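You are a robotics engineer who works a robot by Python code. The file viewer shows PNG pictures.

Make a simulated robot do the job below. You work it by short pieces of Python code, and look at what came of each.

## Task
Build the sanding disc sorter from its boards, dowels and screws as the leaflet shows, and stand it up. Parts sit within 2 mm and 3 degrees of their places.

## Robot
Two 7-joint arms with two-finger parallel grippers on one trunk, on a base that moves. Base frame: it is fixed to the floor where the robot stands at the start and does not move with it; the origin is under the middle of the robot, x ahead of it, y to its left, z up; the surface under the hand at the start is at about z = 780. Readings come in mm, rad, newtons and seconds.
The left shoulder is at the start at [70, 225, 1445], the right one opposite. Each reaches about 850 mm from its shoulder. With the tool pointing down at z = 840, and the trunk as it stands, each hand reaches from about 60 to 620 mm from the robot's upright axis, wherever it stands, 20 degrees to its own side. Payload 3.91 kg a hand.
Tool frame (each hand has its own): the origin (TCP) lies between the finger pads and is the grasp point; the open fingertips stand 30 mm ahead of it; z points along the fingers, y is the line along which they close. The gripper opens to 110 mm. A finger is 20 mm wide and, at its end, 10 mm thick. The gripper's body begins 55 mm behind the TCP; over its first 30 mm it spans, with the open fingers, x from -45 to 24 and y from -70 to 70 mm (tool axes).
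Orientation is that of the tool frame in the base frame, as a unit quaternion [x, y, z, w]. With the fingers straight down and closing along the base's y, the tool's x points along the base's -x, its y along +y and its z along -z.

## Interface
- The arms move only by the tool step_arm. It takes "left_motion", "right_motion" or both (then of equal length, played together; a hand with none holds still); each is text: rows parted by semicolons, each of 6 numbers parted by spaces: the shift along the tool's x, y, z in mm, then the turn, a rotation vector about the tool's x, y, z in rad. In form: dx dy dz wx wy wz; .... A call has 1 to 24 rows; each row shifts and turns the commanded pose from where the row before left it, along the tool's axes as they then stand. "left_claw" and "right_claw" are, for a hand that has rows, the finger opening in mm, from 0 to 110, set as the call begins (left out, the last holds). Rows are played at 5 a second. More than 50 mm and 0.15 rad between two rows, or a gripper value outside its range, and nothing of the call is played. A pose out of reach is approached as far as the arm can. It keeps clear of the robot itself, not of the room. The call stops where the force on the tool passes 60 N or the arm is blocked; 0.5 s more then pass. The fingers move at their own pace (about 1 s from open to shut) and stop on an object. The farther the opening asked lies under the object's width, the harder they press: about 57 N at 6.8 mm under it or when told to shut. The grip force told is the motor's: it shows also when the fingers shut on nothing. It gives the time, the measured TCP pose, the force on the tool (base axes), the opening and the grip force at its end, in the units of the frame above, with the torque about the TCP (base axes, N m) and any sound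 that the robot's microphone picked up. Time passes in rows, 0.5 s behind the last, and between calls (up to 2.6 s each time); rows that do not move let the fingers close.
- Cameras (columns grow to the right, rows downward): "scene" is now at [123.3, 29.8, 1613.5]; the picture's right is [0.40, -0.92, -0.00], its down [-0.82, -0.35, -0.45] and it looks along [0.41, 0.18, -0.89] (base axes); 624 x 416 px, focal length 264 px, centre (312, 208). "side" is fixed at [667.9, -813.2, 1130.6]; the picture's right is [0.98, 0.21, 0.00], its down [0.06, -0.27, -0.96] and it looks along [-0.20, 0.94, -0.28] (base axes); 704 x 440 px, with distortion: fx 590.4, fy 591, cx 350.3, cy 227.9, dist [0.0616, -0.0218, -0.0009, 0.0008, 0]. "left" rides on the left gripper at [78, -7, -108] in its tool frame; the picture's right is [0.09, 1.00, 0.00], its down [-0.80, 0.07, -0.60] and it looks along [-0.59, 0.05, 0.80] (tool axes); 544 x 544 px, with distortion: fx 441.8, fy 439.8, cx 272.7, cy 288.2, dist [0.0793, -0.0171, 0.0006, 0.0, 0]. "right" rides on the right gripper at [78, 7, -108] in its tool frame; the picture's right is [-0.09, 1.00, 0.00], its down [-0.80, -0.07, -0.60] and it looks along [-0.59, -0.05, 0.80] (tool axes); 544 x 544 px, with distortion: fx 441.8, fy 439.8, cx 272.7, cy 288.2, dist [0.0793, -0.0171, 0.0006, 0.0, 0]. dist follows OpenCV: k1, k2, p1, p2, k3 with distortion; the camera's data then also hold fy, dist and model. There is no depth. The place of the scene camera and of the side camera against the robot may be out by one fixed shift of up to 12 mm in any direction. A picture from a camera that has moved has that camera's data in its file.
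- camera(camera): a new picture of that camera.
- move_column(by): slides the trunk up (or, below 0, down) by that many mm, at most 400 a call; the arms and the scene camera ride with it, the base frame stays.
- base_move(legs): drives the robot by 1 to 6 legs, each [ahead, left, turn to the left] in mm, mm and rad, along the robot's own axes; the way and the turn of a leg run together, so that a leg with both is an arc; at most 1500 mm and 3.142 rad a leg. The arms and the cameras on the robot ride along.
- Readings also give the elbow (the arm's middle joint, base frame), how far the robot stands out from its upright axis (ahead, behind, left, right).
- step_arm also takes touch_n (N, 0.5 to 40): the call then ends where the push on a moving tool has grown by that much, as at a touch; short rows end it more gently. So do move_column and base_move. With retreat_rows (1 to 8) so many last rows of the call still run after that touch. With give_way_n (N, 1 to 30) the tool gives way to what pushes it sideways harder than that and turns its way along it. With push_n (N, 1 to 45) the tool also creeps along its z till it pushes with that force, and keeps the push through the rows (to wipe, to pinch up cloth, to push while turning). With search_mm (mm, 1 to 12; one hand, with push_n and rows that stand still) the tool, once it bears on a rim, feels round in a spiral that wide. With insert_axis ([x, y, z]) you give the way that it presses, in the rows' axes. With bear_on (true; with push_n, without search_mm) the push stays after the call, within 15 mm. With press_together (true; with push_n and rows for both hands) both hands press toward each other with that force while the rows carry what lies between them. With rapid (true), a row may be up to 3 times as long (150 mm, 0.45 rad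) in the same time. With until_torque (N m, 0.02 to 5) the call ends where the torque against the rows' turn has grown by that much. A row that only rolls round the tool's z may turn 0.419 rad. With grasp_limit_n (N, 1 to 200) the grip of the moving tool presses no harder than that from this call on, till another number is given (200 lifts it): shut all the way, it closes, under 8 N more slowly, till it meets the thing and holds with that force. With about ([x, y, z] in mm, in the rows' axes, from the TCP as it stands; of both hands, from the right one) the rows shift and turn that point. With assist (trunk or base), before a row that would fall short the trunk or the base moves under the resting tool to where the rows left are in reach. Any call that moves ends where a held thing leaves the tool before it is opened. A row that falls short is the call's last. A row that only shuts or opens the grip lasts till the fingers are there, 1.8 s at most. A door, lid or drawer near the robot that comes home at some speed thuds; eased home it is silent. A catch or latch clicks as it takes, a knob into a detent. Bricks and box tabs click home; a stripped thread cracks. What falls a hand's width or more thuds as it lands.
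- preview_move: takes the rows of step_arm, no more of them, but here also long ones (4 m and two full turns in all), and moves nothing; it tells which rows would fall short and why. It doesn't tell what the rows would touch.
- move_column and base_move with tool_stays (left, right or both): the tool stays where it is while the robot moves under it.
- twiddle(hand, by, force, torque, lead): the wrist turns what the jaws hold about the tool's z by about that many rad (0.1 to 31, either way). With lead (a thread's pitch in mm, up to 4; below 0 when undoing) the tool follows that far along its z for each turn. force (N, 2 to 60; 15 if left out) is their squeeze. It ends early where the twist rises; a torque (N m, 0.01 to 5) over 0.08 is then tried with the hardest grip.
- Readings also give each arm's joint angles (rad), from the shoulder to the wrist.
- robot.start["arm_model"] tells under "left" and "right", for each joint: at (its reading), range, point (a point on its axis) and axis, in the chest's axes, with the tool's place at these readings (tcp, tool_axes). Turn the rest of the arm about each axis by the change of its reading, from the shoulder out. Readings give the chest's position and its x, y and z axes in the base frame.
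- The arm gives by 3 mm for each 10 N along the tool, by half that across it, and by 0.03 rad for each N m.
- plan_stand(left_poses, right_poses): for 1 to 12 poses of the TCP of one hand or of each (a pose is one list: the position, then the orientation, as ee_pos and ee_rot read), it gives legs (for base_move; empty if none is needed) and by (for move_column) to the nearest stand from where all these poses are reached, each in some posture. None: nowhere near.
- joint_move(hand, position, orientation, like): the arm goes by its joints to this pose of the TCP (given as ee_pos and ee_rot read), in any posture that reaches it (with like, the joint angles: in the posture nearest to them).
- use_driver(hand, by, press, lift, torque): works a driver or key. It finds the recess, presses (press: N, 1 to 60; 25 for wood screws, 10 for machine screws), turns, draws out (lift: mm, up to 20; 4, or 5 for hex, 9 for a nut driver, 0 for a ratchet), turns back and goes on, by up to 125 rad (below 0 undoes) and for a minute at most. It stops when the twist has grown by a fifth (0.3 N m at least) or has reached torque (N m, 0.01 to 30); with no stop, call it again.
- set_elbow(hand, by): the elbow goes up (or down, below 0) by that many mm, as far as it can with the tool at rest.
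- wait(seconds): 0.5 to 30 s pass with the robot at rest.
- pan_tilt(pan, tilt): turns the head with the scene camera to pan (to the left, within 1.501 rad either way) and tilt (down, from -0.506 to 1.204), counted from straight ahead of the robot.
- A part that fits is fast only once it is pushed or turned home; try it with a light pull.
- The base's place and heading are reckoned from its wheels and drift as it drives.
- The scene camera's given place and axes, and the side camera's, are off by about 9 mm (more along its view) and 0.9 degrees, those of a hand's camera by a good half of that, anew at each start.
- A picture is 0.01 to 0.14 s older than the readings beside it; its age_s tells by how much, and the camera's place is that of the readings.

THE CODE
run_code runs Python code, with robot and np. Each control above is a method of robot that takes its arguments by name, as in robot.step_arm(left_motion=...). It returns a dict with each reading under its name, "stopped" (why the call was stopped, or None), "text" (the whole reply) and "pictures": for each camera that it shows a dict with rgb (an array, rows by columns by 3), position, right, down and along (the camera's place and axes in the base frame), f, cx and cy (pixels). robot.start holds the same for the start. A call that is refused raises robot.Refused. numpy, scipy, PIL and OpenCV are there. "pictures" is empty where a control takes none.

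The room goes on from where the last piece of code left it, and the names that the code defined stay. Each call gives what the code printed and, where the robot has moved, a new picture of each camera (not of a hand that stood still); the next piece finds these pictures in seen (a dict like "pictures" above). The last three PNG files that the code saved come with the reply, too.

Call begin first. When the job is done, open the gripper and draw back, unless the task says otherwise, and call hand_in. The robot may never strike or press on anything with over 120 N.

Request:
begin()

```text
The code runs in /workdir/runs/start0.
t: 0.0
left_ee_pos: [494.6, 230.5, 998.1]
left_ee_rot: [0.0, 1.0, 0.0, 0.0]
left_contact_force: [-0.1, 0.5, 0.3]
left_moment: [-0.01, -0.02, 0.02]
left_finger_gap: 110.0
left_finger_force: 0.0
left_joint angles: [0.225, -0.099, 0.278, 1.508, -0.887, -1.772, 0.627]
left_elbow: [155.8, 198.8, 1156.4]
right_ee_pos: [412.2, -162.2, 998.3]
right_ee_rot: [0.0, 1.0, 0.0, -0.001]
right_contact_force: [0.2, 0.2, 0.8]
right_moment: [-0.02, -0.01, 0.01]
right_finger_gap: 109.9
right_finger_force: 0.1
right_joint angles: [-0.106, -0.065, -0.056, 1.85, -0.38, -1.759, 0.422]
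right_elbow: [60.0, -204.7, 1145.3]
trunk travel left (down, up): [-940.0, 0.0]
robot x, y, heading: [-0.4, -0.9, -0.002]
stands out: [546.0, 265.0, 328.0, 283.0]
chest position: [5.4, 0.5, 1445.3]
chest axes: [[1.0, 0.0, -0.0031], [0.0, 1.0, -0.0002], [0.0031, 0.0002, 1.0]]
head pan, tilt: [0.407, 1.1]
at 0 s; pictures: scene, right, left, side
```

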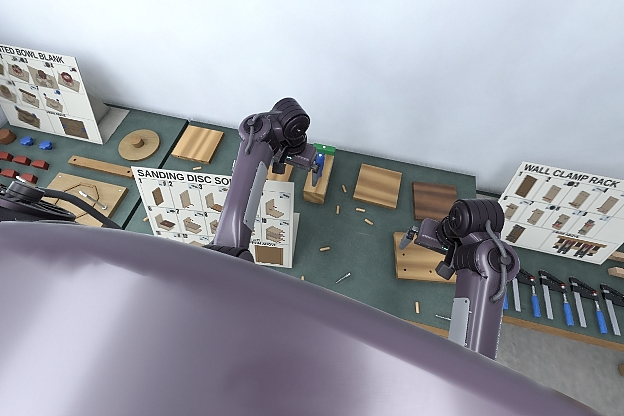

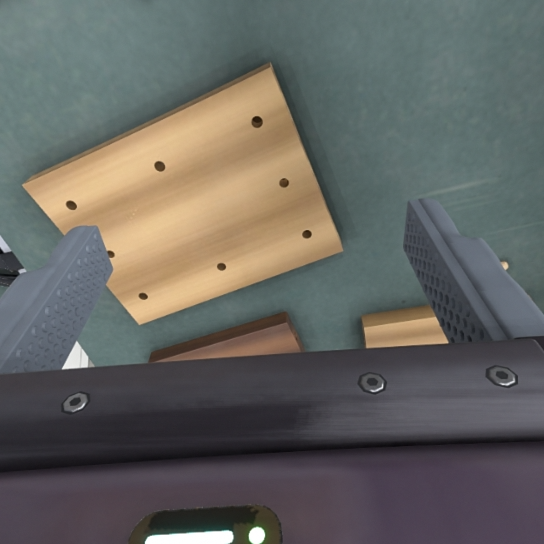

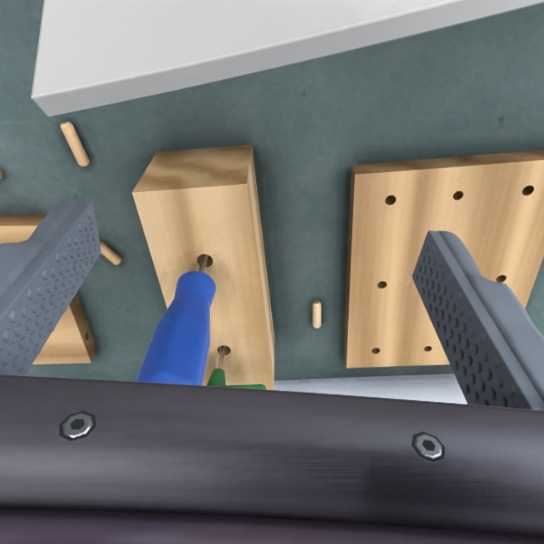

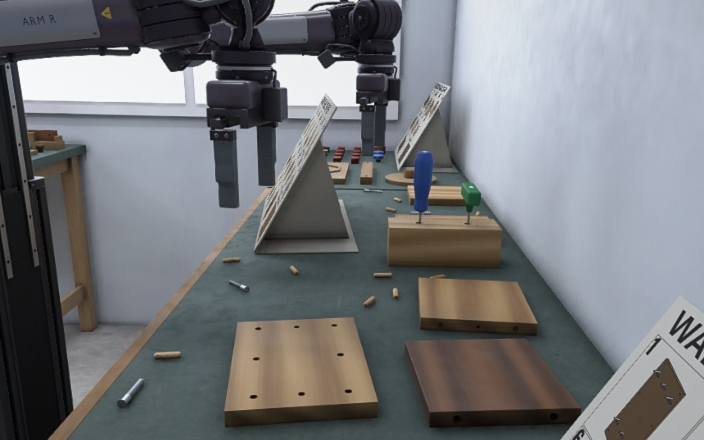

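```python
import numpy as np, cv2, json
from PIL import Image
print(robot.start.keys())
for k,v in robot.start['pictures'].items():
    print(k,{a:(b if a!='rgb' else b.shape) for a,b in v.items()})
print(robot.start['arm_model'])
print([m for m in dir(robot) if not m.startswith('_')])
def save(img,name,scale=1,box=None):
    if isinstance(img,dict): img=img['rgb']
    if box is not None:
        img=img[box[1]:box[3],box[0]:box[2]]
    if scale!=1: img=cv2.resize(np.ascontiguousarray(img),None,fx=scale,fy=scale,interpolation=cv2.INTER_CUBIC)
    Image.fromarray(img).save(name)
save(robot.start['pictures']['scene'],'a.png',3,(100,100,520,350))
save(robot.start['pictures']['side'],'b.png',2)
```

```text
dict_keys(['stopped', 'text', 't', 'left_ee_pos', 'left_ee_rot', 'left_contact_force', 'left_moment', 'left_finger_gap', 'left_finger_force', 'left_joint angles', 'left_elbow', 'right_ee_pos', 'right_ee_rot', 'right_contact_force', 'right_moment', 'right_finger_gap', 'right_finger_force', 'right_joint angles', 'right_elbow', 'trunk travel left (down, up)', 'robot x, y, heading', 'stands out', 'chest position', 'chest axes', 'head pan, tilt', 'pictures', 'arm_model'])
scene {'position': array([ 123.3,   29.8, 1613.5]), 'right': array([ 0.3954, -0.9185, -0.001 ]), 'down': array([-0.8197, -0.3523, -0.4517]), 'along': array([ 0.4145,  0.1794, -0.8922]), 'f': 263.9, 'cx': 312.0, 'cy': 208.0, 'age_s': 0.122, 'rgb': (416, 624, 3)}
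right {'position': array([ 335.2, -155.3, 1106. ]), 'right': array([ 8.89e-02,  9.96e-01, -4.00e-04]), 'down': array([ 0.8012, -0.0713,  0.5942]), 'along': array([ 0.5917, -0.0532, -0.8044]), 'f': 441.8, 'cx': 272.7, 'cy': 288.2, 'fy': 439.8, 'dist': array([ 0.0793, -0.0171,  0.0006,  0.    ,  0.    ]), 'model': 'radial', 'age_s': 0.124, 'rgb': (544, 544, 3)}
left {'position': array([ 417.3,  224.2, 1105.8]), 'right': array([-0.0884,  0.9961, -0.0012]), 'down': array([0.8027, 0.072 , 0.5921]), 'along': array([ 0.5899,  0.0514, -0.8059]), 'f': 441.8, 'cx': 272.7, 'cy': 288.2, 'fy': 439.8, 'dist': array([ 0.0793, -0.0171,  0.0006,  0.    ,  0.    ]), 'model': 'radial', 'age_s': 0.111, 'rgb': (544, 544, 3)}
side {'position': array([ 667.9, -813.2, 1130.6]), 'right': array([0.978 , 0.2088, 0.    ]), 'down': array([ 0.0584, -0.2736, -0.9601]), 'along': array([-0.2005,  0.9389, -0.2798]), 'f': 590.4, 'cx': 350.3, 'cy': 227.9, 'fy': 591.0, 'dist': array([ 0.0616, -0.0218, -0.0009,  0.0008,  0.    ]), 'model': 'radial', 'age_s': 0.11, 'rgb': (440, 704, 3)}
{'left': {'at': [0.22585, -0.10036, 0.27681, 1.50866, -0.88663, -1.77168, 0.62605], 'range': [[-1.15192, 2.96706], [-0.40143, 2.56563], [-2.56563, 2.56563], [0.03491, 2.51327], [-1.46608, 1.46608], [-2.00713, 2.00713], [-3.00197, 3.00197]], 'point': [[65.5, 154.7, 0.4], [65.5, 224.7, 0.4], [85.9, 215.7, -86.8], [152.1, 200.2, -286.4], [427.7, 273.4, -268.6], [487.2, 230.3, -253.4], [487.5, 230.3, -308.4]], 'axis': [[0.0, -1.0, -0.0002], [0.9739, 0.0, 0.227], [-0.2258, 0.0999, 0.969], [0.2443, -0.9571, 0.1556], [-0.1668, 0.1166, 0.9791], [-0.5858, -0.8104, -0.0033], [-0.0052, -0.0003, 1.0]], 'slides': [False, False, False, False, False, False, False], 'tcp': [488.2, 230.4, -443.4], 'tool_axes': [[-1.0, -0.0002, -0.0052], [-0.0002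, 1.0, 0.0003], [0.0052, 0.0003, -1.0]]}, 'right': {'at': [-0.10612, -0.06388, -0.05603, 1.8504, -0.38031, -1.75877, 0.42307], 'range': [[-1.15192, 2.96706], [-0.40143, 2.56563], [-2.56563, 2.56563], [0.03491, 2.51327], [-1.46608, 1.46608], [-2.00713, 2.00713], [-3.00197, 3.00197]], 'point': [[65.5, -155.3, 0.4], [65.5, -225.3, 0.3], [56.3, -219.6, -89.0], [54.6, -205.0, -299.4], [338.4, -193.2, -268.2], [405.5, -162.9, -253.8], [405.7, -162.9, -308.8]], 'axis': [[0.0, -1.0, -0.0002], [-0.9947, 0.0, 0.1028], [-0.1026, 0.064, -0.9927], [0.0492, -0.9964, -0.0693], [0.1755, 0.0769, -0.9815], [0.4106, -0.9118, 0.0019], [0.0051, 0.0002, -1.0]], 'slides': [False, False, False, False, False, False, False], 'tcp': [406.4, -162.9, -443.8], 'tool_axes': [[-1.0, -0.0001, -0.0051], [-0.0001, 1.0, 0.0002], [0.0051, 0.0002, -1.0]]}}
['Refused', 'start']
at 0 s; pictures: a.png, b.png
```

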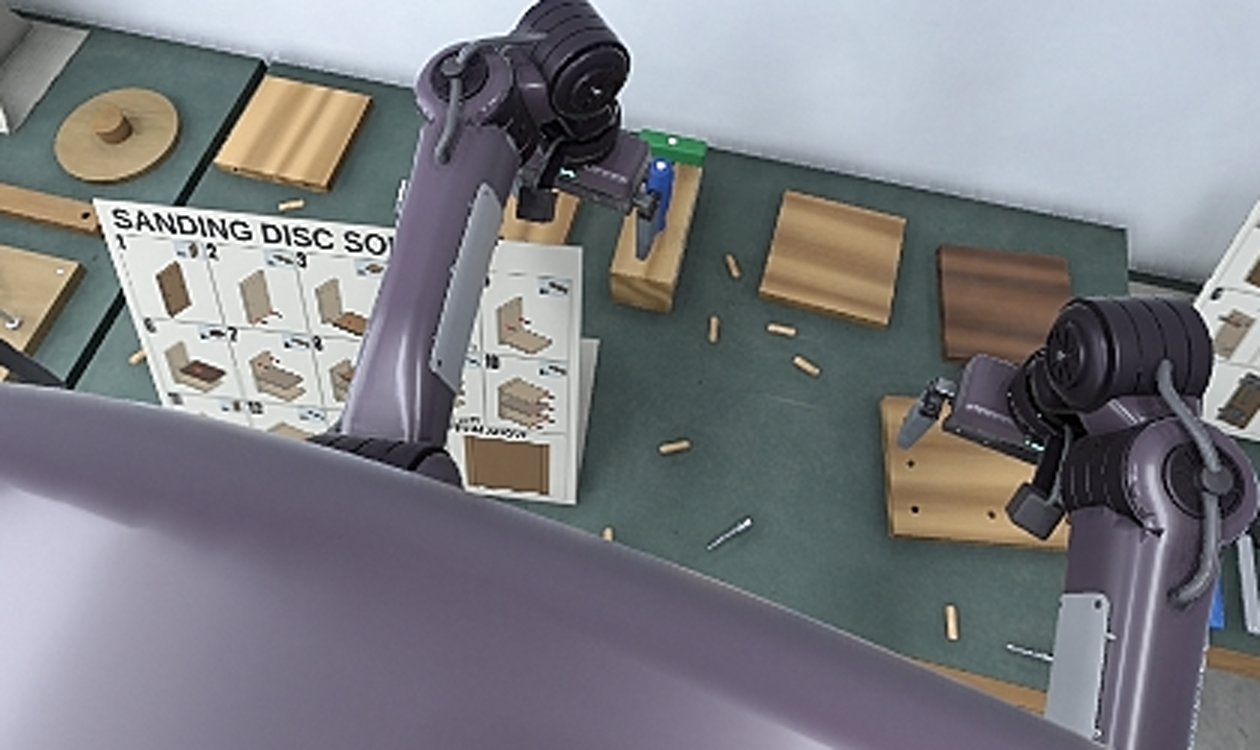

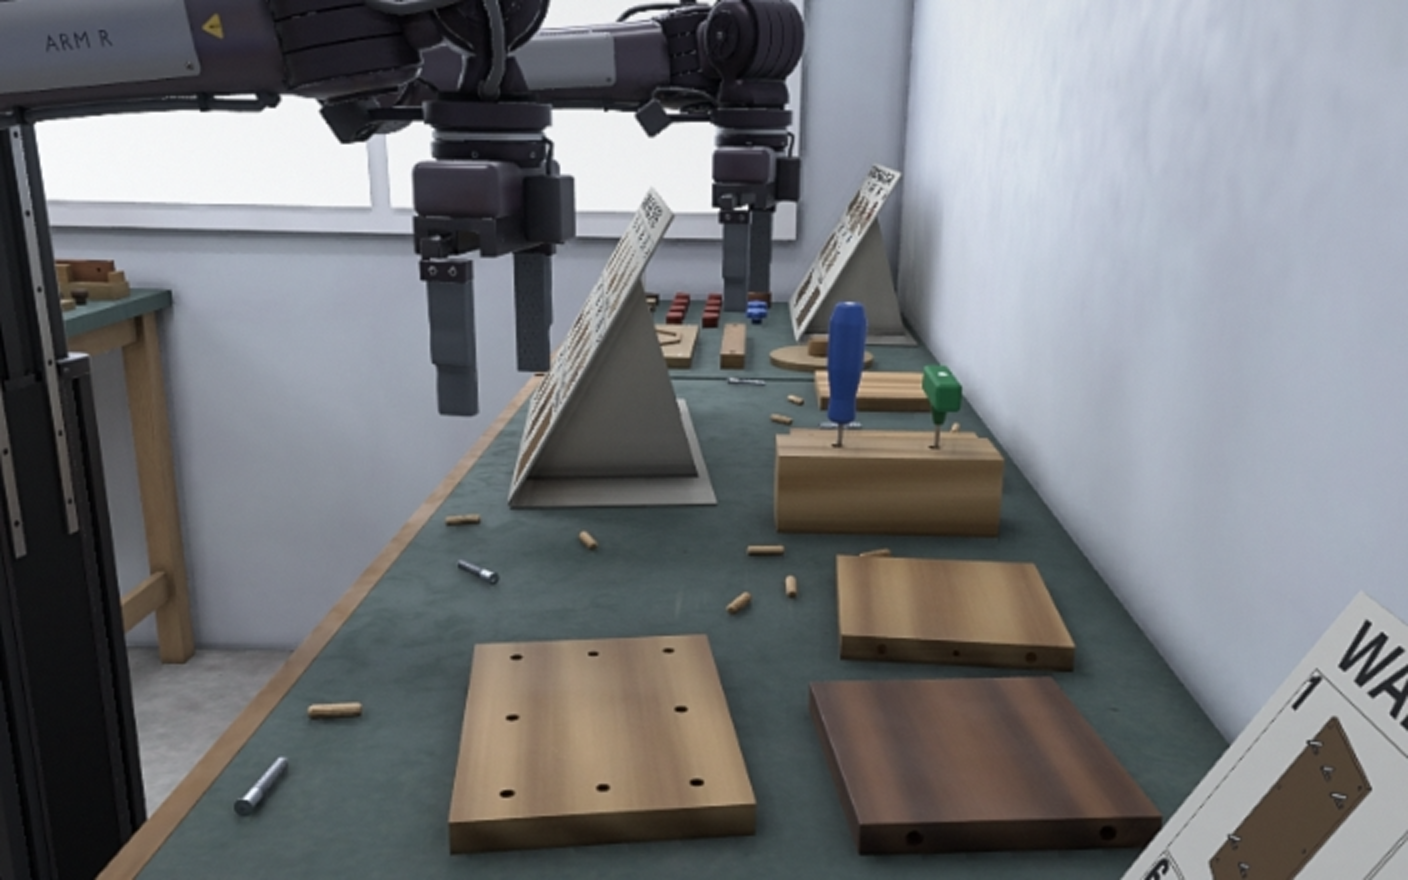

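```python
from scipy.spatial.transform import Rotation as Rot
np.set_printoptions(precision=2,suppress=True,linewidth=150)
def Kd(p):
    K=np.array([[p['f'],0,p['cx']],[0,p.get('fy',p['f']),p['cy']],[0,0,1.]])
    return K,np.array(p.get('dist',np.zeros(5)),float)
def Rc(p): return np.array([p['right'],p['down'],p['along']]).T
def ray(p,u,v):
    K,d=Kd(p)
    x=cv2.undistortPoints(np.array([[[u,v]]],float),K,d).ravel()
    r=Rc(p)@np.array([x[0],x[1],1.]); return r/np.linalg.norm(r)
def onz(p,u,v,z=780):
    r=ray(p,u,v); o=np.array(p['position']); return o+r*(z-o[2])/r[2]
def proj(p,X):
    K,d=Kd(p); X=np.atleast_2d(np.array(X,float))
    Xc=(X-p['position'])@Rc(p)
    return cv2.projectPoints(Xc.reshape(-1,1,3),np.zeros(3),np.zeros(3),K,d)[0].reshape(-1,2)
def tri(obs):
    A=np.zeros((3,3));b=np.zeros(3)
    for p,u,v in obs:
        r=ray(p,u,v);M=np.eye(3)-np.outer(r,r);A+=M;b+=M@p['position']
    X=np.linalg.solve(A,b)
    return X,[float(np.linalg.norm(np.cross(X-p['position'],ray(p,u,v)))) for p,u,v in obs]
P=robot.start['pictures']
s=P['scene'];sd=P['side']
print('table far edge',[onz(s,u,v) for u,v in [(188,121),(476,176)]])
print('table near',[onz(s,u,v) for u,v in [(410,322),(450,333)]])
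print('side: near edge',[onz(sd,u,v) for u,v in [(52,438),(268,188)]])
print('leaflet bottom right',onz(s,292,268),onz(sd,255,252), onz(sd,357,251))
print('leaflet top right',tri([(s,294,182),(sd,337,108)]))
print('leaflet top left',tri([(s,132,166),(sd,326,94)]))
print('board A',[onz(sd,u,v,796) for u,v in [(238,322),(353,318),(377,401),(225,411)]])
print('board dark',[onz(sd,u,v,796) for u,v in [(405,342),(524,338),(580,408),(429,412)]])
print('board light',[onz(sd,u,v,796) for u,v in [(418,278),(517,282),(537,323),(420,318)]])
```

```text
table far edge [array([683.15, 845.69, 780.  ]), array([ 878.79, -316.99,  780.  ])]
table near [array([ 282.11, -210.72,  780.  ]), array([ 298.79, -322.51,  780.  ])]
side: near edge [array([ 288.62, -391.74,  780.  ]), array([112.72, 699.9 , 780.  ])]
leaflet bottom right [289.33 171.32 780.  ] [276.77 169.7  780.  ] [461.16 214.95 780.  ]
leaflet top right (array([ 430.37,  212.79, 1045.25]), [6.209962130308502, 6.209962130308467])
leaflet top left (array([ 307.13,  623.17, 1043.44]), [7.687911751324698, 7.687911751324769])
board A [array([ 376.28, -150.69,  796.  ]), array([ 520.91, -107.76,  796.  ]), array([ 584.5 , -294.04,  796.  ]), array([ 441.8 , -341.63,  796.  ])]
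board dark [array([ 596.69, -161.25,  796.  ]), array([ 738.04, -118.94,  796.  ]), array([ 781.06, -262.08,  796.  ]), array([ 637.19, -301.91,  796.  ])]
board light [array([590.47,  57.47, 796.  ]), array([740.22,  72.84, 796.  ]), array([757.26, -71.25, 796.  ]), array([607.85, -88.94, 796.  ])]
at 0 s; pictures: none, as the robot has not moved
```

```python
ST=dict(robot.start)
def upd(r):
    for k,v in r.items():
        if k not in('pictures',): ST[k]=v
    return r
def pos(h): return np.array(ST[h+'_ee_pos'],float)
def rot(h): return Rot.from_quat(ST[h+'_ee_rot']).as_matrix()
def brief(r,hs=('left','right')):
    if isinstance(hs,str): hs=(hs,)
    for h in hs:
        print(h,'p',np.array(r[h+'_ee_pos']),'q',np.round(r[h+'_ee_rot'],3).tolist(),'F',np.array(r[h+'_contact_force']),'M',np.array(r[h+'_moment']),'gap',r[h+'_finger_gap'],r[h+'_finger_force'])
    if r.get('stopped'): print('STOPPED',r['stopped'])
def rows_to(p0,R0,p1,R1,step=40,astep=0.12,n=None):
    d=np.array(p1,float)-p0; rv=Rot.from_matrix(R0.T@R1).as_rotvec()
    if n is None: n=int(max(1,np.ceil(np.linalg.norm(d)/step),np.ceil(np.linalg.norm(rv)/astep)))
    rows=[];R=R0.copy()
    for i in range(n):
        rows.append(np.r_[R.T@d/n,rv/n]); R=R@Rot.from_rotvec(rv/n).as_matrix()
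    return rows
def txt(rows): return '; '.join(' '.join('%.3f'%x for x in r[:3])+' '+' '.join('%.5f'%x for x in r[3:]) for r in rows)
def play(h,rows,claw=None,**kw):
    r=None
    for i in range(0,len(rows),24):
        a={h+'_motion':txt(rows[i:i+24])}
        if claw is not None: a[h+'_claw']=claw
        r=upd(robot.step_arm(**a,**kw))
        if r['stopped']: break
    return r
def move(h,p=None,R=None,claw=None,step=40,astep=0.12,**kw):
    p0,R0=pos(h),rot(h)
    if p is None:p=p0
    if R is None:R=R0
    return play(h,rows_to(p0,R0,p,R,step,astep),claw,**kw)
def prev(h,p=None,R=None):
    p0,R0=pos(h),rot(h)
    if p is None:p=p0
    if R is None:R=R0
    rows=rows_to(p0,R0,p,R)
    if len(rows)>24: rows=rows_to(p0,R0,p,R,n=24)
    return robot.preview_move(**{h+'_motion':txt(rows)})['text']
def Rz(a): return Rot.from_rotvec([0,0,a]).as_matrix()
def Ry(a): return Rot.from_rotvec([0,a,0]).as_matrix()
def Rx(a): return Rot.from_rotvec([a,0,0]).as_matrix()
RD=np.diag([-1.,1,-1])
def down(yaw): return Rz(yaw)@RD
def cam(c): return robot.camera(camera=c)['pictures'][c]
print(prev('left',pos('left')+[0,0,180]))
r=move('left',pos('left')+[0,0,180]);print(r['text'])
r=move('right',pos('right')+[0,0,120]);brief(r)
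print(r['pictures'].keys())
```

```text
left hand would fall short: row 1, 2, 3, 4, 5 (row 1: the arm would meet the robot's body; short by 35.0 mm and 0.0 rad; another posture of the arm reaches the last pose; with assist the robot looks for a place from which the rows are in reach)
t: 1.0
left_ee_pos: [492.6, 231.7, 1000.9]
left_ee_rot: [0.0, 1.0, 0.0, 0.0]
left_contact_force: [0.4, -0.8, -0.4]
left_moment: [-0.01, 0.03, 0.03]
left_finger_gap: 110.0
left_finger_force: 0.0
left_joint angles: [0.225, -0.108, 0.283, 1.517, -0.887, -1.782, 0.62]
left_elbow: [153.8, 198.9, 1157.0]
left hand out of reach, approached as far as the arm can: row 1 (row 1: the arm would meet the robot's body; short by 34.0 mm and 0.0 rad)
right_ee_pos: [412.5, -162.3, 998.7]
right_ee_rot: [0.0, 1.0, 0.0, -0.001]
right_contact_force: [-0.3, 0.5, 1.0]
right_moment: [-0.02, -0.02, 0.0]
right_finger_gap: 109.9
right_finger_force: 0.1
right_joint angles: [-0.105, -0.065, -0.056, 1.85, -0.38, -1.761, 0.422]
right_elbow: [58.1, -203.2, 1144.1]
left joints allow a turn about the tool's z of: [0.0, -4.014]
trunk travel left (down, up): [-940.0, 0.0]
robot x, y, heading: [-0.4, -0.9, -0.002]
stands out: [546.0, 265.0, 328.0, 283.0]
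chest position: [5.4, 0.5, 1445.3]
chest axes: [[1.0, 0.0, -0.0031], [0.0, 1.0, -0.0002], [0.0031, 0.0002, 1.0]]
head pan, tilt: [0.407, 1.1]
left p [ 492.6  231.6 1000.8] q [0.0, 1.0, 0.0, 0.0] F [-0.5  0.  -0.4] M [ 0.   -0.02  0.01] gap 110.0 0.0
right p [ 413.  -163.4  998.8] q [0.0, 1.0, 0.0, -0.001] F [0.7 0.5 0.6] M [ 0.01  0.02 -0.01] gap 109.9 0.1
dict_keys([])
at 1 s; pictures: scene, side
```

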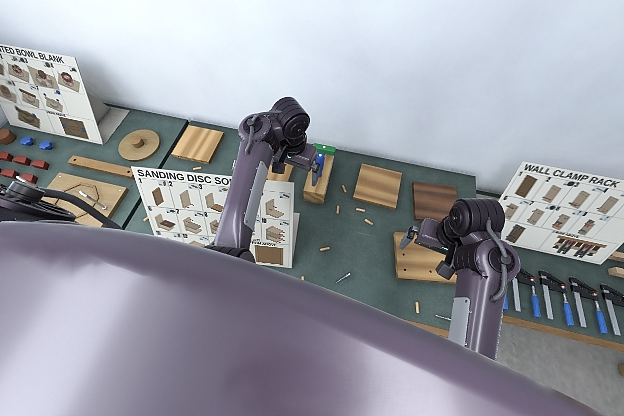

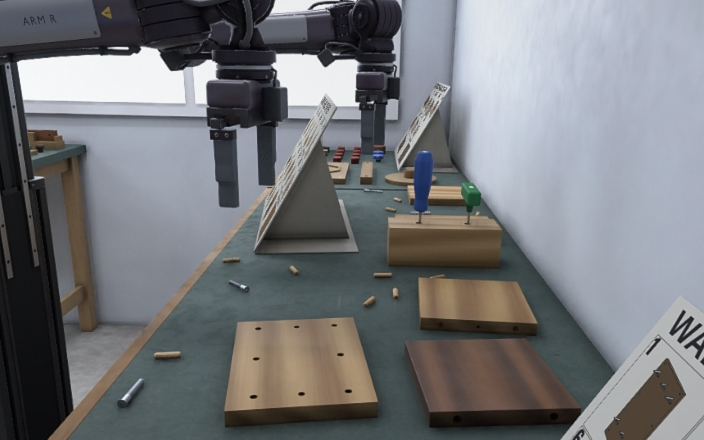

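```python
AM=robot.start['arm_model']
def fk(h,q,full=False):
    m=AM[h]; T=np.eye(4); pts=[]
    for i in range(7):
        a=np.array(m['axis'][i]);a=a/np.linalg.norm(a);p=np.array(m['point'][i])
        pts.append((T@np.r_[p,1])[:3])
        R=Rot.from_rotvec(a*(q[i]-m['at'][i])).as_matrix()
        Ti=np.eye(4);Ti[:3,:3]=R;Ti[:3,3]=p-R@p
        T=T@Ti
    C=np.array(ST['chest axes']).T;c=np.array(ST['chest position'])
    p=c+C@(T@np.r_[m['tcp'],1])[:3]; R=C@T[:3,:3]@np.array(m['tool_axes']).T
    if full: return p,R,[c+C@x for x in pts]
    return p,R
for h in('left','right'): print(fk(h,ST[h+'_joint angles']),pos(h))
r=upd(robot.set_elbow(hand='left',by=120));print(r['text'])
print(prev('left',pos('left')+[0,0,150]))
r=upd(robot.set_elbow(hand='right',by=120));print(r['right_elbow'],r['right_joint angles'])
print(prev('right',pos('right')+[0,0,150]))
```

```text
(array([ 491.15,  230.6 , 1002.4 ]), array([[-1., -0.,  0.],
       [-0.,  1., -0.],
       [-0., -0., -1.]])) [ 492.6  231.6 1000.8]
(array([ 410.21, -163.14, 1000.52]), array([[-1.,  0., -0.],
       [ 0.,  1., -0.],
       [ 0., -0., -1.]])) [ 413.  -163.4  998.8]
t: 2.5
left_ee_pos: [491.9, 230.0, 1000.8]
left_ee_rot: [0.0, 1.0, 0.0, 0.0]
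left_contact_force: [-0.6, 0.3, 0.8]
left_moment: [0.01, 0.0, 0.0]
left_finger_gap: 110.0
left_finger_force: 0.0
left_joint angles: [0.274, -0.141, 0.363, 1.47, -1.129, -1.819, 0.796]
left_elbow: [168.4, 192.0, 1161.4]
left hand out of reach, approached as far as the arm can: row 1
right_ee_pos: [412.5, -162.4, 999.7]
right_ee_rot: [0.0, 1.0, 0.0, -0.001]
right_contact_force: [0.3, -0.2, -1.0]
right_moment: [-0.03, -0.01, 0.0]
right_finger_gap: 109.9
right_finger_force: 0.0
right_joint angles: [-0.105, -0.065, -0.056, 1.854, -0.38, -1.765, 0.422]
right_elbow: [58.6, -202.6, 1146.0]
trunk travel left (down, up): [-940.0, 0.0]
robot x, y, heading: [-0.4, -0.9, -0.002]
stands out: [545.0, 265.0, 340.0, 283.0]
chest position: [5.2, 0.5, 1445.2]
chest axes: [[1.0, 0.0, -0.003], [0.0, 1.0, -0.0002], [0.003, 0.0002, 1.0]]
head pan, tilt: [0.407, 1.1]
left hand would fall short: row 1, 2, 3, 4 (row 1: the arm would meet the robot's body; short by 36.0 mm and 0.0 rad; another posture of the arm reaches the last pose; with assist the robot looks for a place from which the rows are in reach)
[58.6, -202.6, 1146.0] [-0.105, -0.065, -0.056, 1.852, -0.38, -1.765, 0.422]
right hand would fall short: row 1, 2, 3, 4 (row 1: the arm would meet the robot's body; short by 38.0 mm and 0.0 rad; another posture of the arm reaches the last pose; with assist the robot looks for a place from which the rows are in reach)
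at 3 s; pictures: scene, side
```

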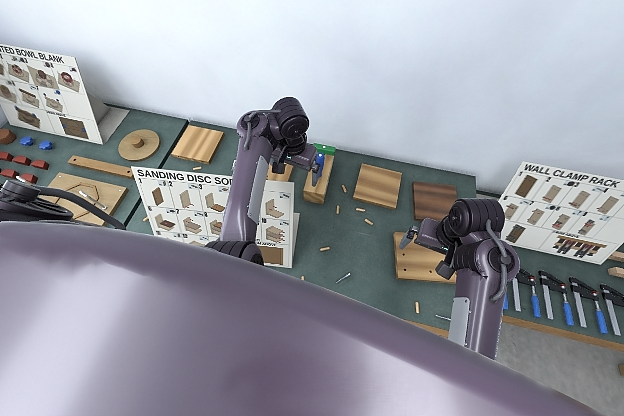

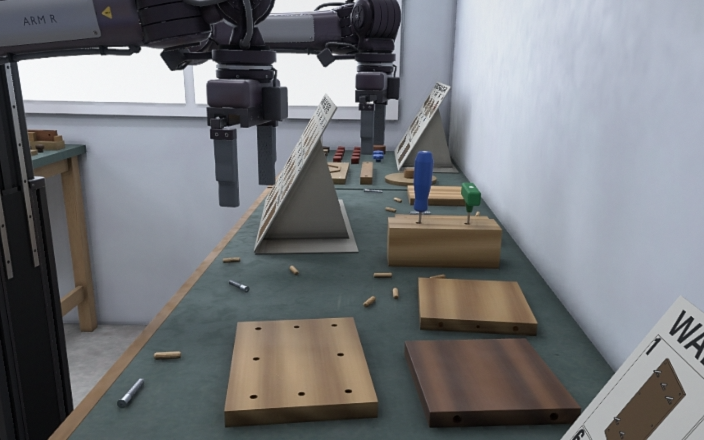

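```python
print(tri([(s,320,155),(sd,424,152)]))
for pit in (0.4,0.6,0.8):
    R=Ry(-pit)@RD
    print(pit,R[:,2],prev('left',[600,200,1130],R))
    print(pit,prev('right',[520,-180,1100],R))
```

```text
(array([585.53, 204.51, 975.37]), [6.839598157201331, 6.839598157201218])
0.4 [ 0.39  0.   -0.92] every row is in reach
0.4 every row is in reach
0.6 [ 0.56  0.   -0.83] every row is in reach
0.6 every row is in reach
0.8 [ 0.72  0.   -0.7 ] every row is in reach
0.8 every row is in reach
at 3 s; pictures: scene, side
```

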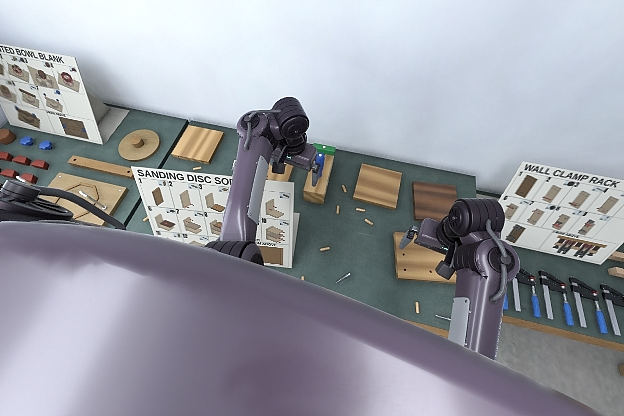

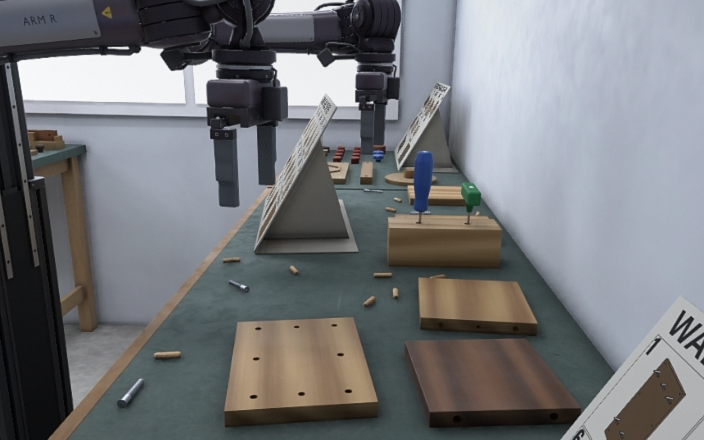

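```python
r=move('left',[590,215,1160],Ry(-0.7)@RD);brief(r,'left')
r=move('right',[520,-180,1110],Ry(-0.5)@RD);brief(r,'right')
print(r['left_elbow'],r['right_elbow'])
```

```text
left p [ 589.9  216.5 1159.9] q [-0.001, 0.939, -0.001, 0.343] F [0.2 0.  0.5] M [ 0.01  0.01 -0.01] gap 110.0 0.0
right p [ 519.8 -184.2 1111.1] q [0.0, 0.968, 0.0, 0.249] F [-1.2 -0.3  0.1] M [0.03 0.03 0.02] gap 109.9 0.0
[172.2, 304.9, 1173.6] [97.1, -243.9, 1144.8]
at 7 s; pictures: scene, right, left, side
```

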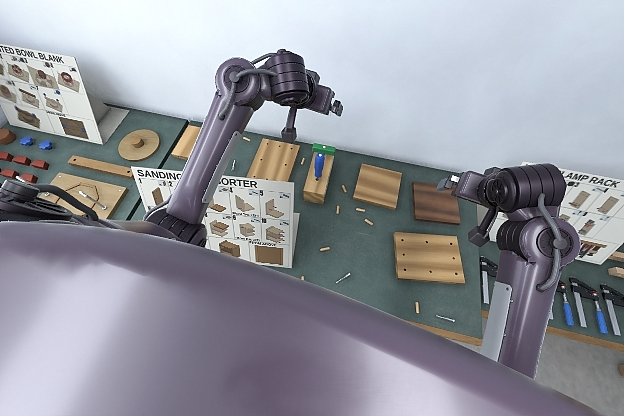

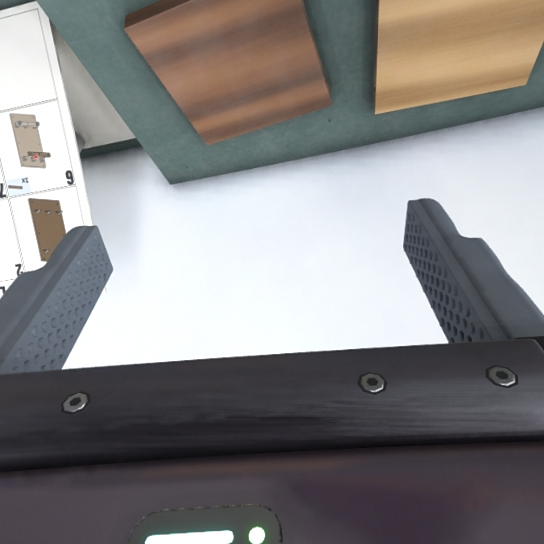

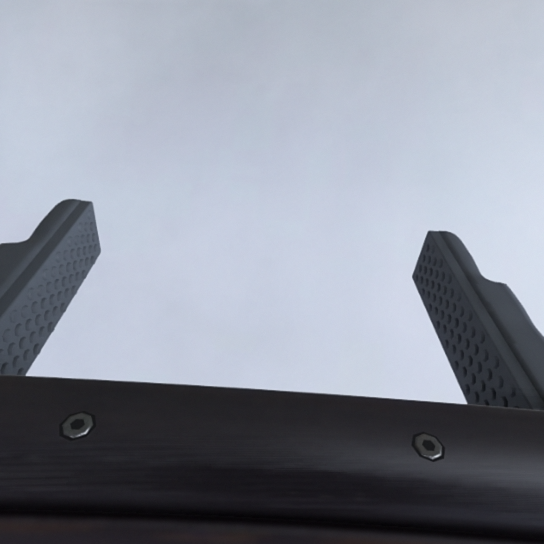

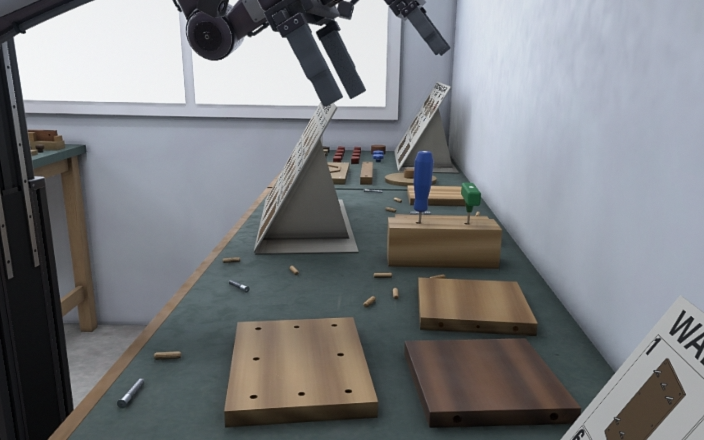

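```python
print('other bench leg',onz(sd,88,330,0))
ims=[]
for pan,tilt in((1.5,0.6),(-1.5,0.6),(0.0,0.9)):
    r=upd(robot.pan_tilt(pan=pan,tilt=tilt))
    ims.append(cam('scene'))
for i,p in enumerate(ims): save(p,f'p{i}.png',1.5)
```

```text
other bench leg [-911.56 1225.11    0.  ]
at 13 s; pictures: scene, side, p0.png, p1.png, p2.png
```

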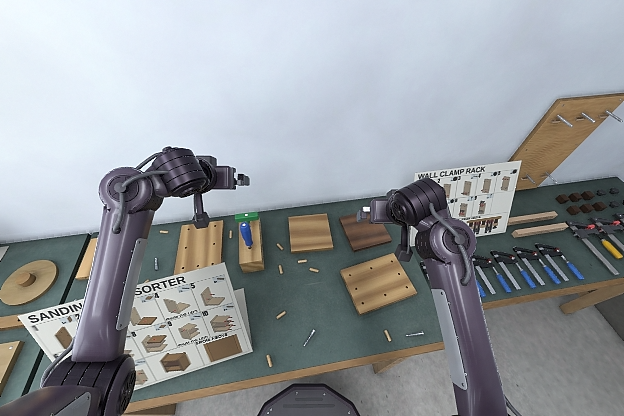

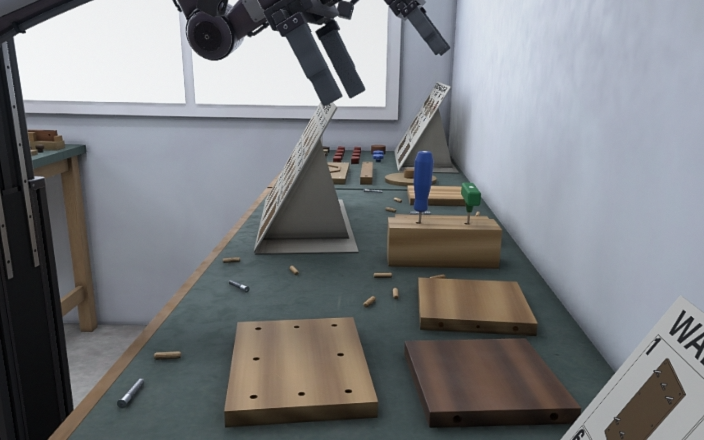

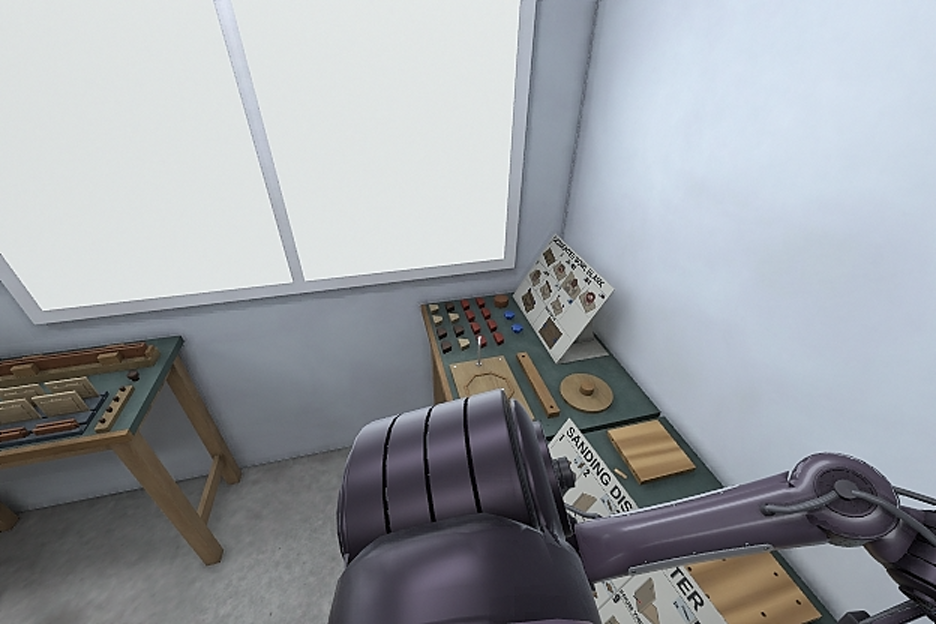

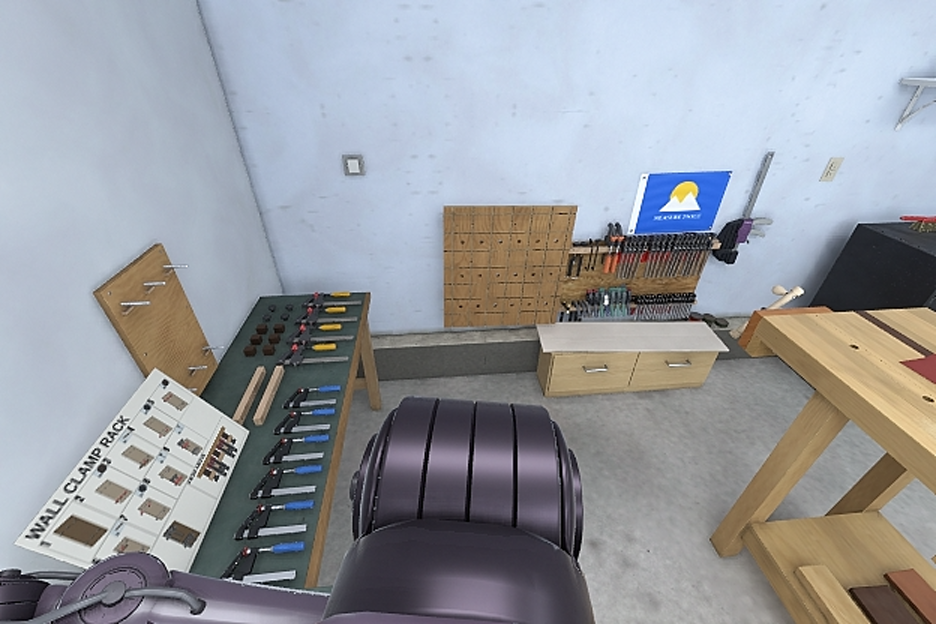

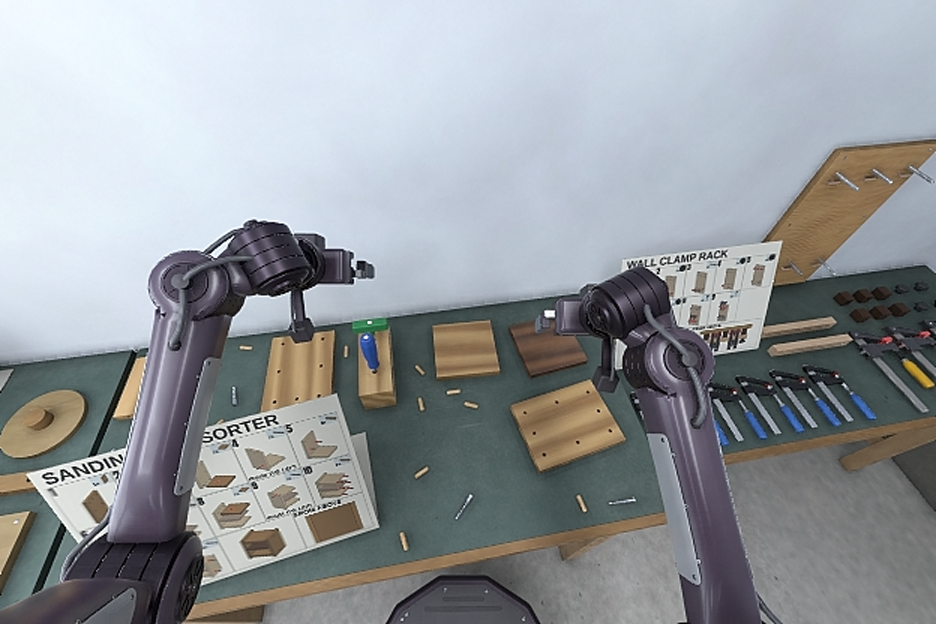

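```python
print('wb leg',onz(ims[1],722/1.5,555/1.5,0))
for z in (780,850,900): print('wb corner',z,onz(ims[1],757/1.5,313/1.5,z),onz(ims[1],935/1.5,440/1.5,z))
print('left bench leg',onz(ims[0],213/1.5,562/1.5,0),onz(ims[0],230/1.5,483/1.5,0))
print('floor at edge',onz(ims[0],0,415,0),onz(ims[1],623,415,0))
```

```text
wb leg [-881.66 -922.5     0.  ]
wb corner 780 [ -981.55 -1473.2    780.  ] [-1141.16  -881.73   780.  ]
wb corner 850 [ -898.45 -1364.65   850.  ] [-1045.37  -820.21   850.  ]
wb corner 900 [ -839.09 -1287.11   900.  ] [-976.95 -776.27  900.  ]
left bench leg [-872.59  897.01   -0.  ] [-946.61 1235.25    0.  ]
floor at edge [-1522.89   752.4      0.  ] [-1519.09  -750.78     0.  ]
at 13 s; pictures: none, as the robot has not moved
```

```python
r=upd(robot.base_move(legs=[[-350,0,0],[0,0,0.165]]));print(r['text'])
LC=np.array([295,396,912.]); LN=np.array([-0.83,-0.249,0.5]); LU=np.array([0.479,0.1435,0.866]); LL=np.array([-0.287,0.958,0])
RL=Rz(0.29)@Ry(-0.68)@RD
def tcp_for_cam(h,c,R): return np.array(c)-R@np.array([78,-7 if h=='left' else 7,-108])
t=tcp_for_cam('left',LC+380*LN,RL);print(t,prev('left',t,RL))
```

```text
t: 16.9
left_ee_pos: [201.8, 310.2, 1160.2]
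left_ee_rot: [-0.077, 0.936, 0.026, 0.342]
left_contact_force: [1.6, 0.6, -0.5]
left_moment: [0.0, 0.0, -0.01]
left_finger_gap: 110.0
left_finger_force: 0.2
left_joint angles: [0.281, 0.267, -0.031, 1.845, -0.955, -1.285, 1.075]
left_elbow: [-224.6, 326.1, 1171.2]
right_ee_pos: [197.5, -96.2, 1112.6]
right_ee_rot: [-0.079, 0.965, 0.02, 0.248]
right_contact_force: [0.5, 0.1, 0.6]
right_moment: [0.01, 0.0, 0.01]
right_finger_gap: 109.9
right_finger_force: 0.1
right_joint angles: [0.028, 0.063, -0.073, 1.997, -0.363, -1.513, 0.457]
right_elbow: [-207.8, -224.0, 1143.6]
trunk travel left (down, up): [-940.0, 0.0]
robot x, y, heading: [-340.7, 3.4, 0.165]
stands out: [616.0, 265.0, 364.0, 292.0]
chest position: [-340.1, 2.0, 1444.5]
chest axes: [[0.9864, 0.1641, -0.0027], [-0.1641, 0.9864, -0.0009], [0.0025, 0.0013, 1.0]]
head pan, tilt: [0.002, 0.901]
[ 100.79  344.85 1067.07] every row is in reach
at 17 s; pictures: scene, right, left, side
```

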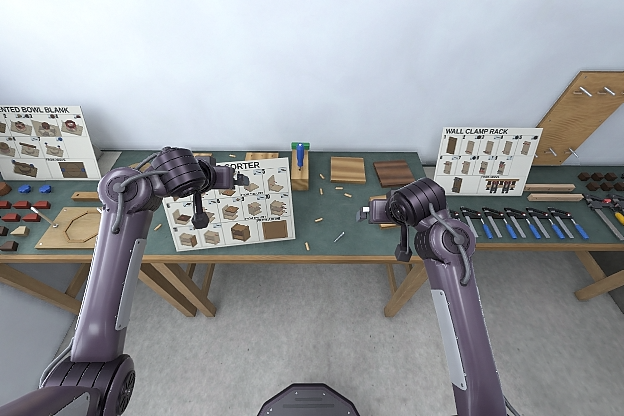

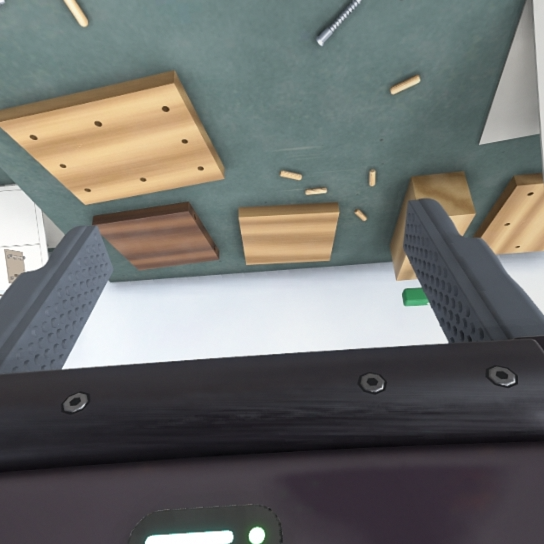

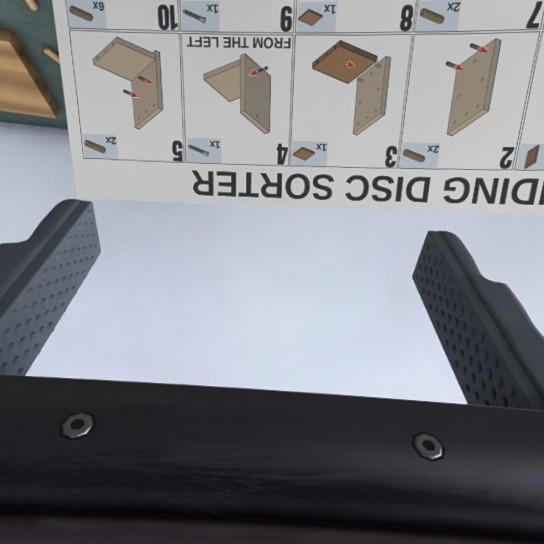

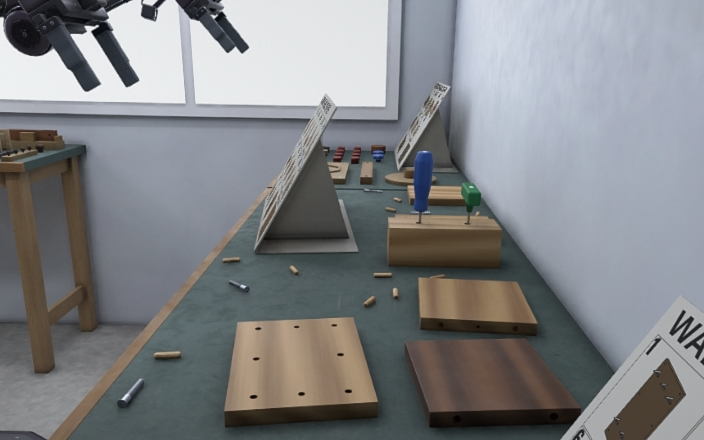

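```python
r=move('left',t,RL);brief(r,'left')
p=cam('left')
def rectify(p,O,ax,ay,w,h,sc):
    # O centre, ax: picture right, ay: picture down (unit), w,h mm
    xs=(np.arange(int(w*sc))+.5)/sc-w/2; ys=(np.arange(int(h*sc))+.5)/sc-h/2
    X,Y=np.meshgrid(xs,ys)
    Pw=np.array(O,float)+X[...,None]*np.array(ax)+Y[...,None]*np.array(ay)
    Xc=(Pw-p['position'])@Rc(p); K,d=Kd(p)
    x=Xc[...,0]/Xc[...,2];y=Xc[...,1]/Xc[...,2];r2=x*x+y*y
    k=1+d[0]*r2+d[1]*r2*r2+d[4]*r2**3
    xd=x*k+2*d[2]*x*y+d[3]*(r2+2*x*x);yd=y*k+d[2]*(r2+2*y*y)+2*d[3]*x*y
    u=K[0,0]*xd+K[0,2];v=K[1,1]*yd+K[1,2]
    bad=(r2>2.2)|(Xc[...,2]<=0);u[bad]=-10
    return cv2.remap(np.ascontiguousarray(p['rgb']),u.astype(np.float32),v.astype(np.float32),cv2.INTER_CUBIC)
save(rectify(p,LC,-LL,-LU,460,340,3),'a.png')
```

```text
left p [  99.7  345.7 1066. ] q [-0.137, 0.933, 0.047, 0.329] F [-0.4  0.2 -0.3] M [ 0.01  0.01 -0.02] gap 110.0 0.0
at 18 s; pictures: scene, left, side, a.png
```

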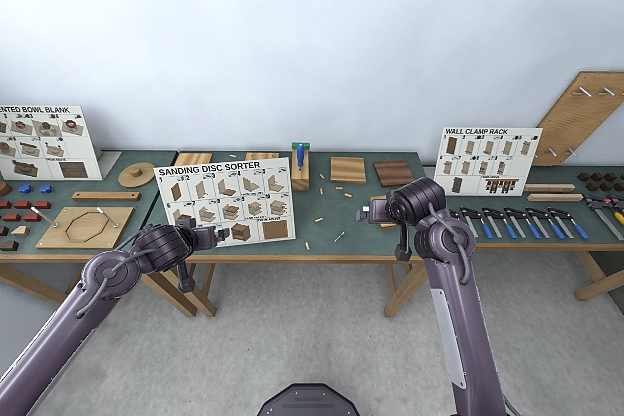

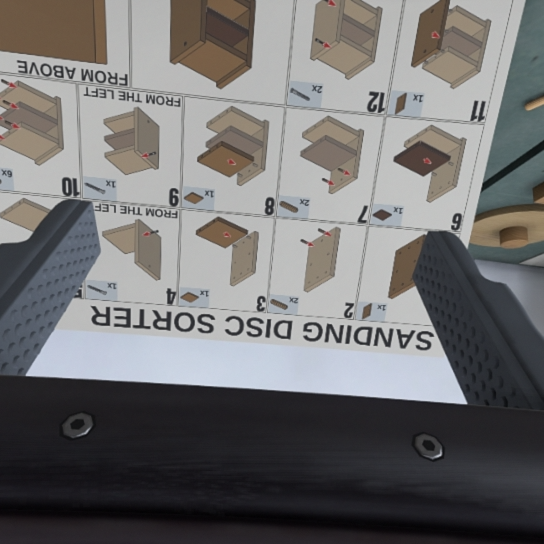

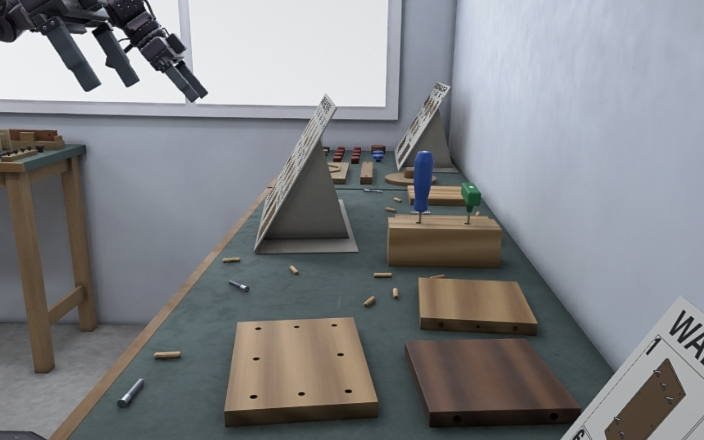

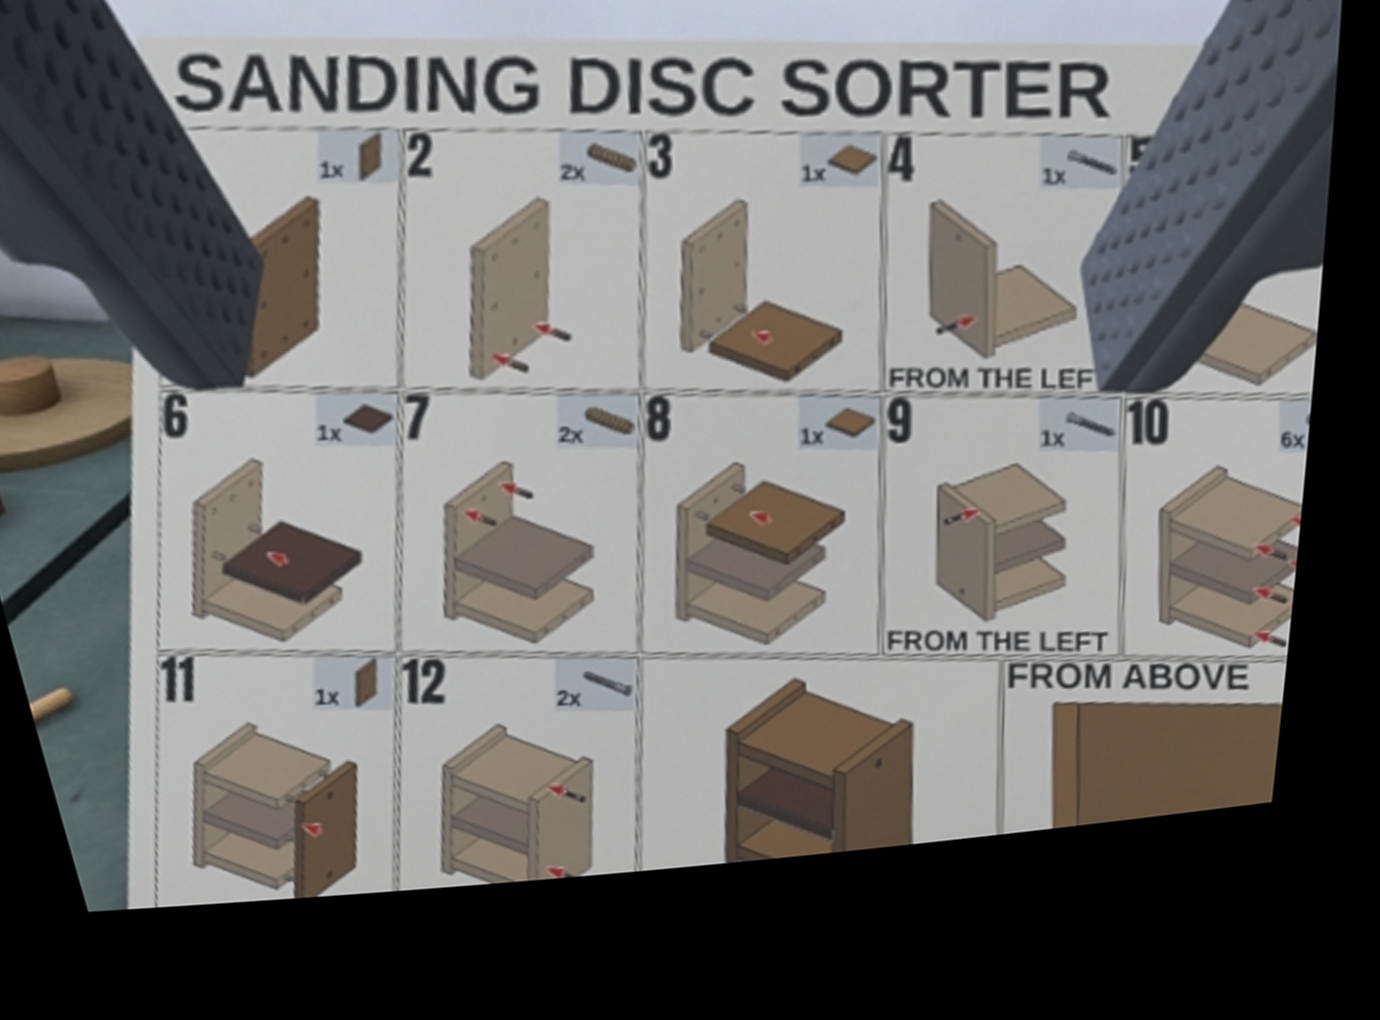

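```python
LP={}
for k,(a,b) in enumerate([(-110,45),(30,45),(160,45),(160,-85),(30,-85),(-110,-85)]):
    c=LC-LL*a+LU*b
    t=tcp_for_cam('left',c+245*LN,RL)
    pv=prev('left',t,RL)
    if 'every' not in pv: print(k,pv)
    r=move('left',t,RL)
    LP[k]=rectify(cam('left'),c,-LL,-LU,220,190,3.5)
save(np.hstack([LP[0],LP[1]]),'a.png');save(np.vstack([LP[2],LP[3]]),'b.png');save(np.hstack([LP[5],LP[4]]),'c.png')
brief(r,'left')
```

```text
left p [140.4 470.  925.2] q [-0.135, 0.933, 0.047, 0.329] F [-0.1  0.4 -0.3] M [-0.07  0.   -0.02] gap 110.0 0.0
at 29 s; pictures: scene, left, side, a.png, b.png, c.png
```

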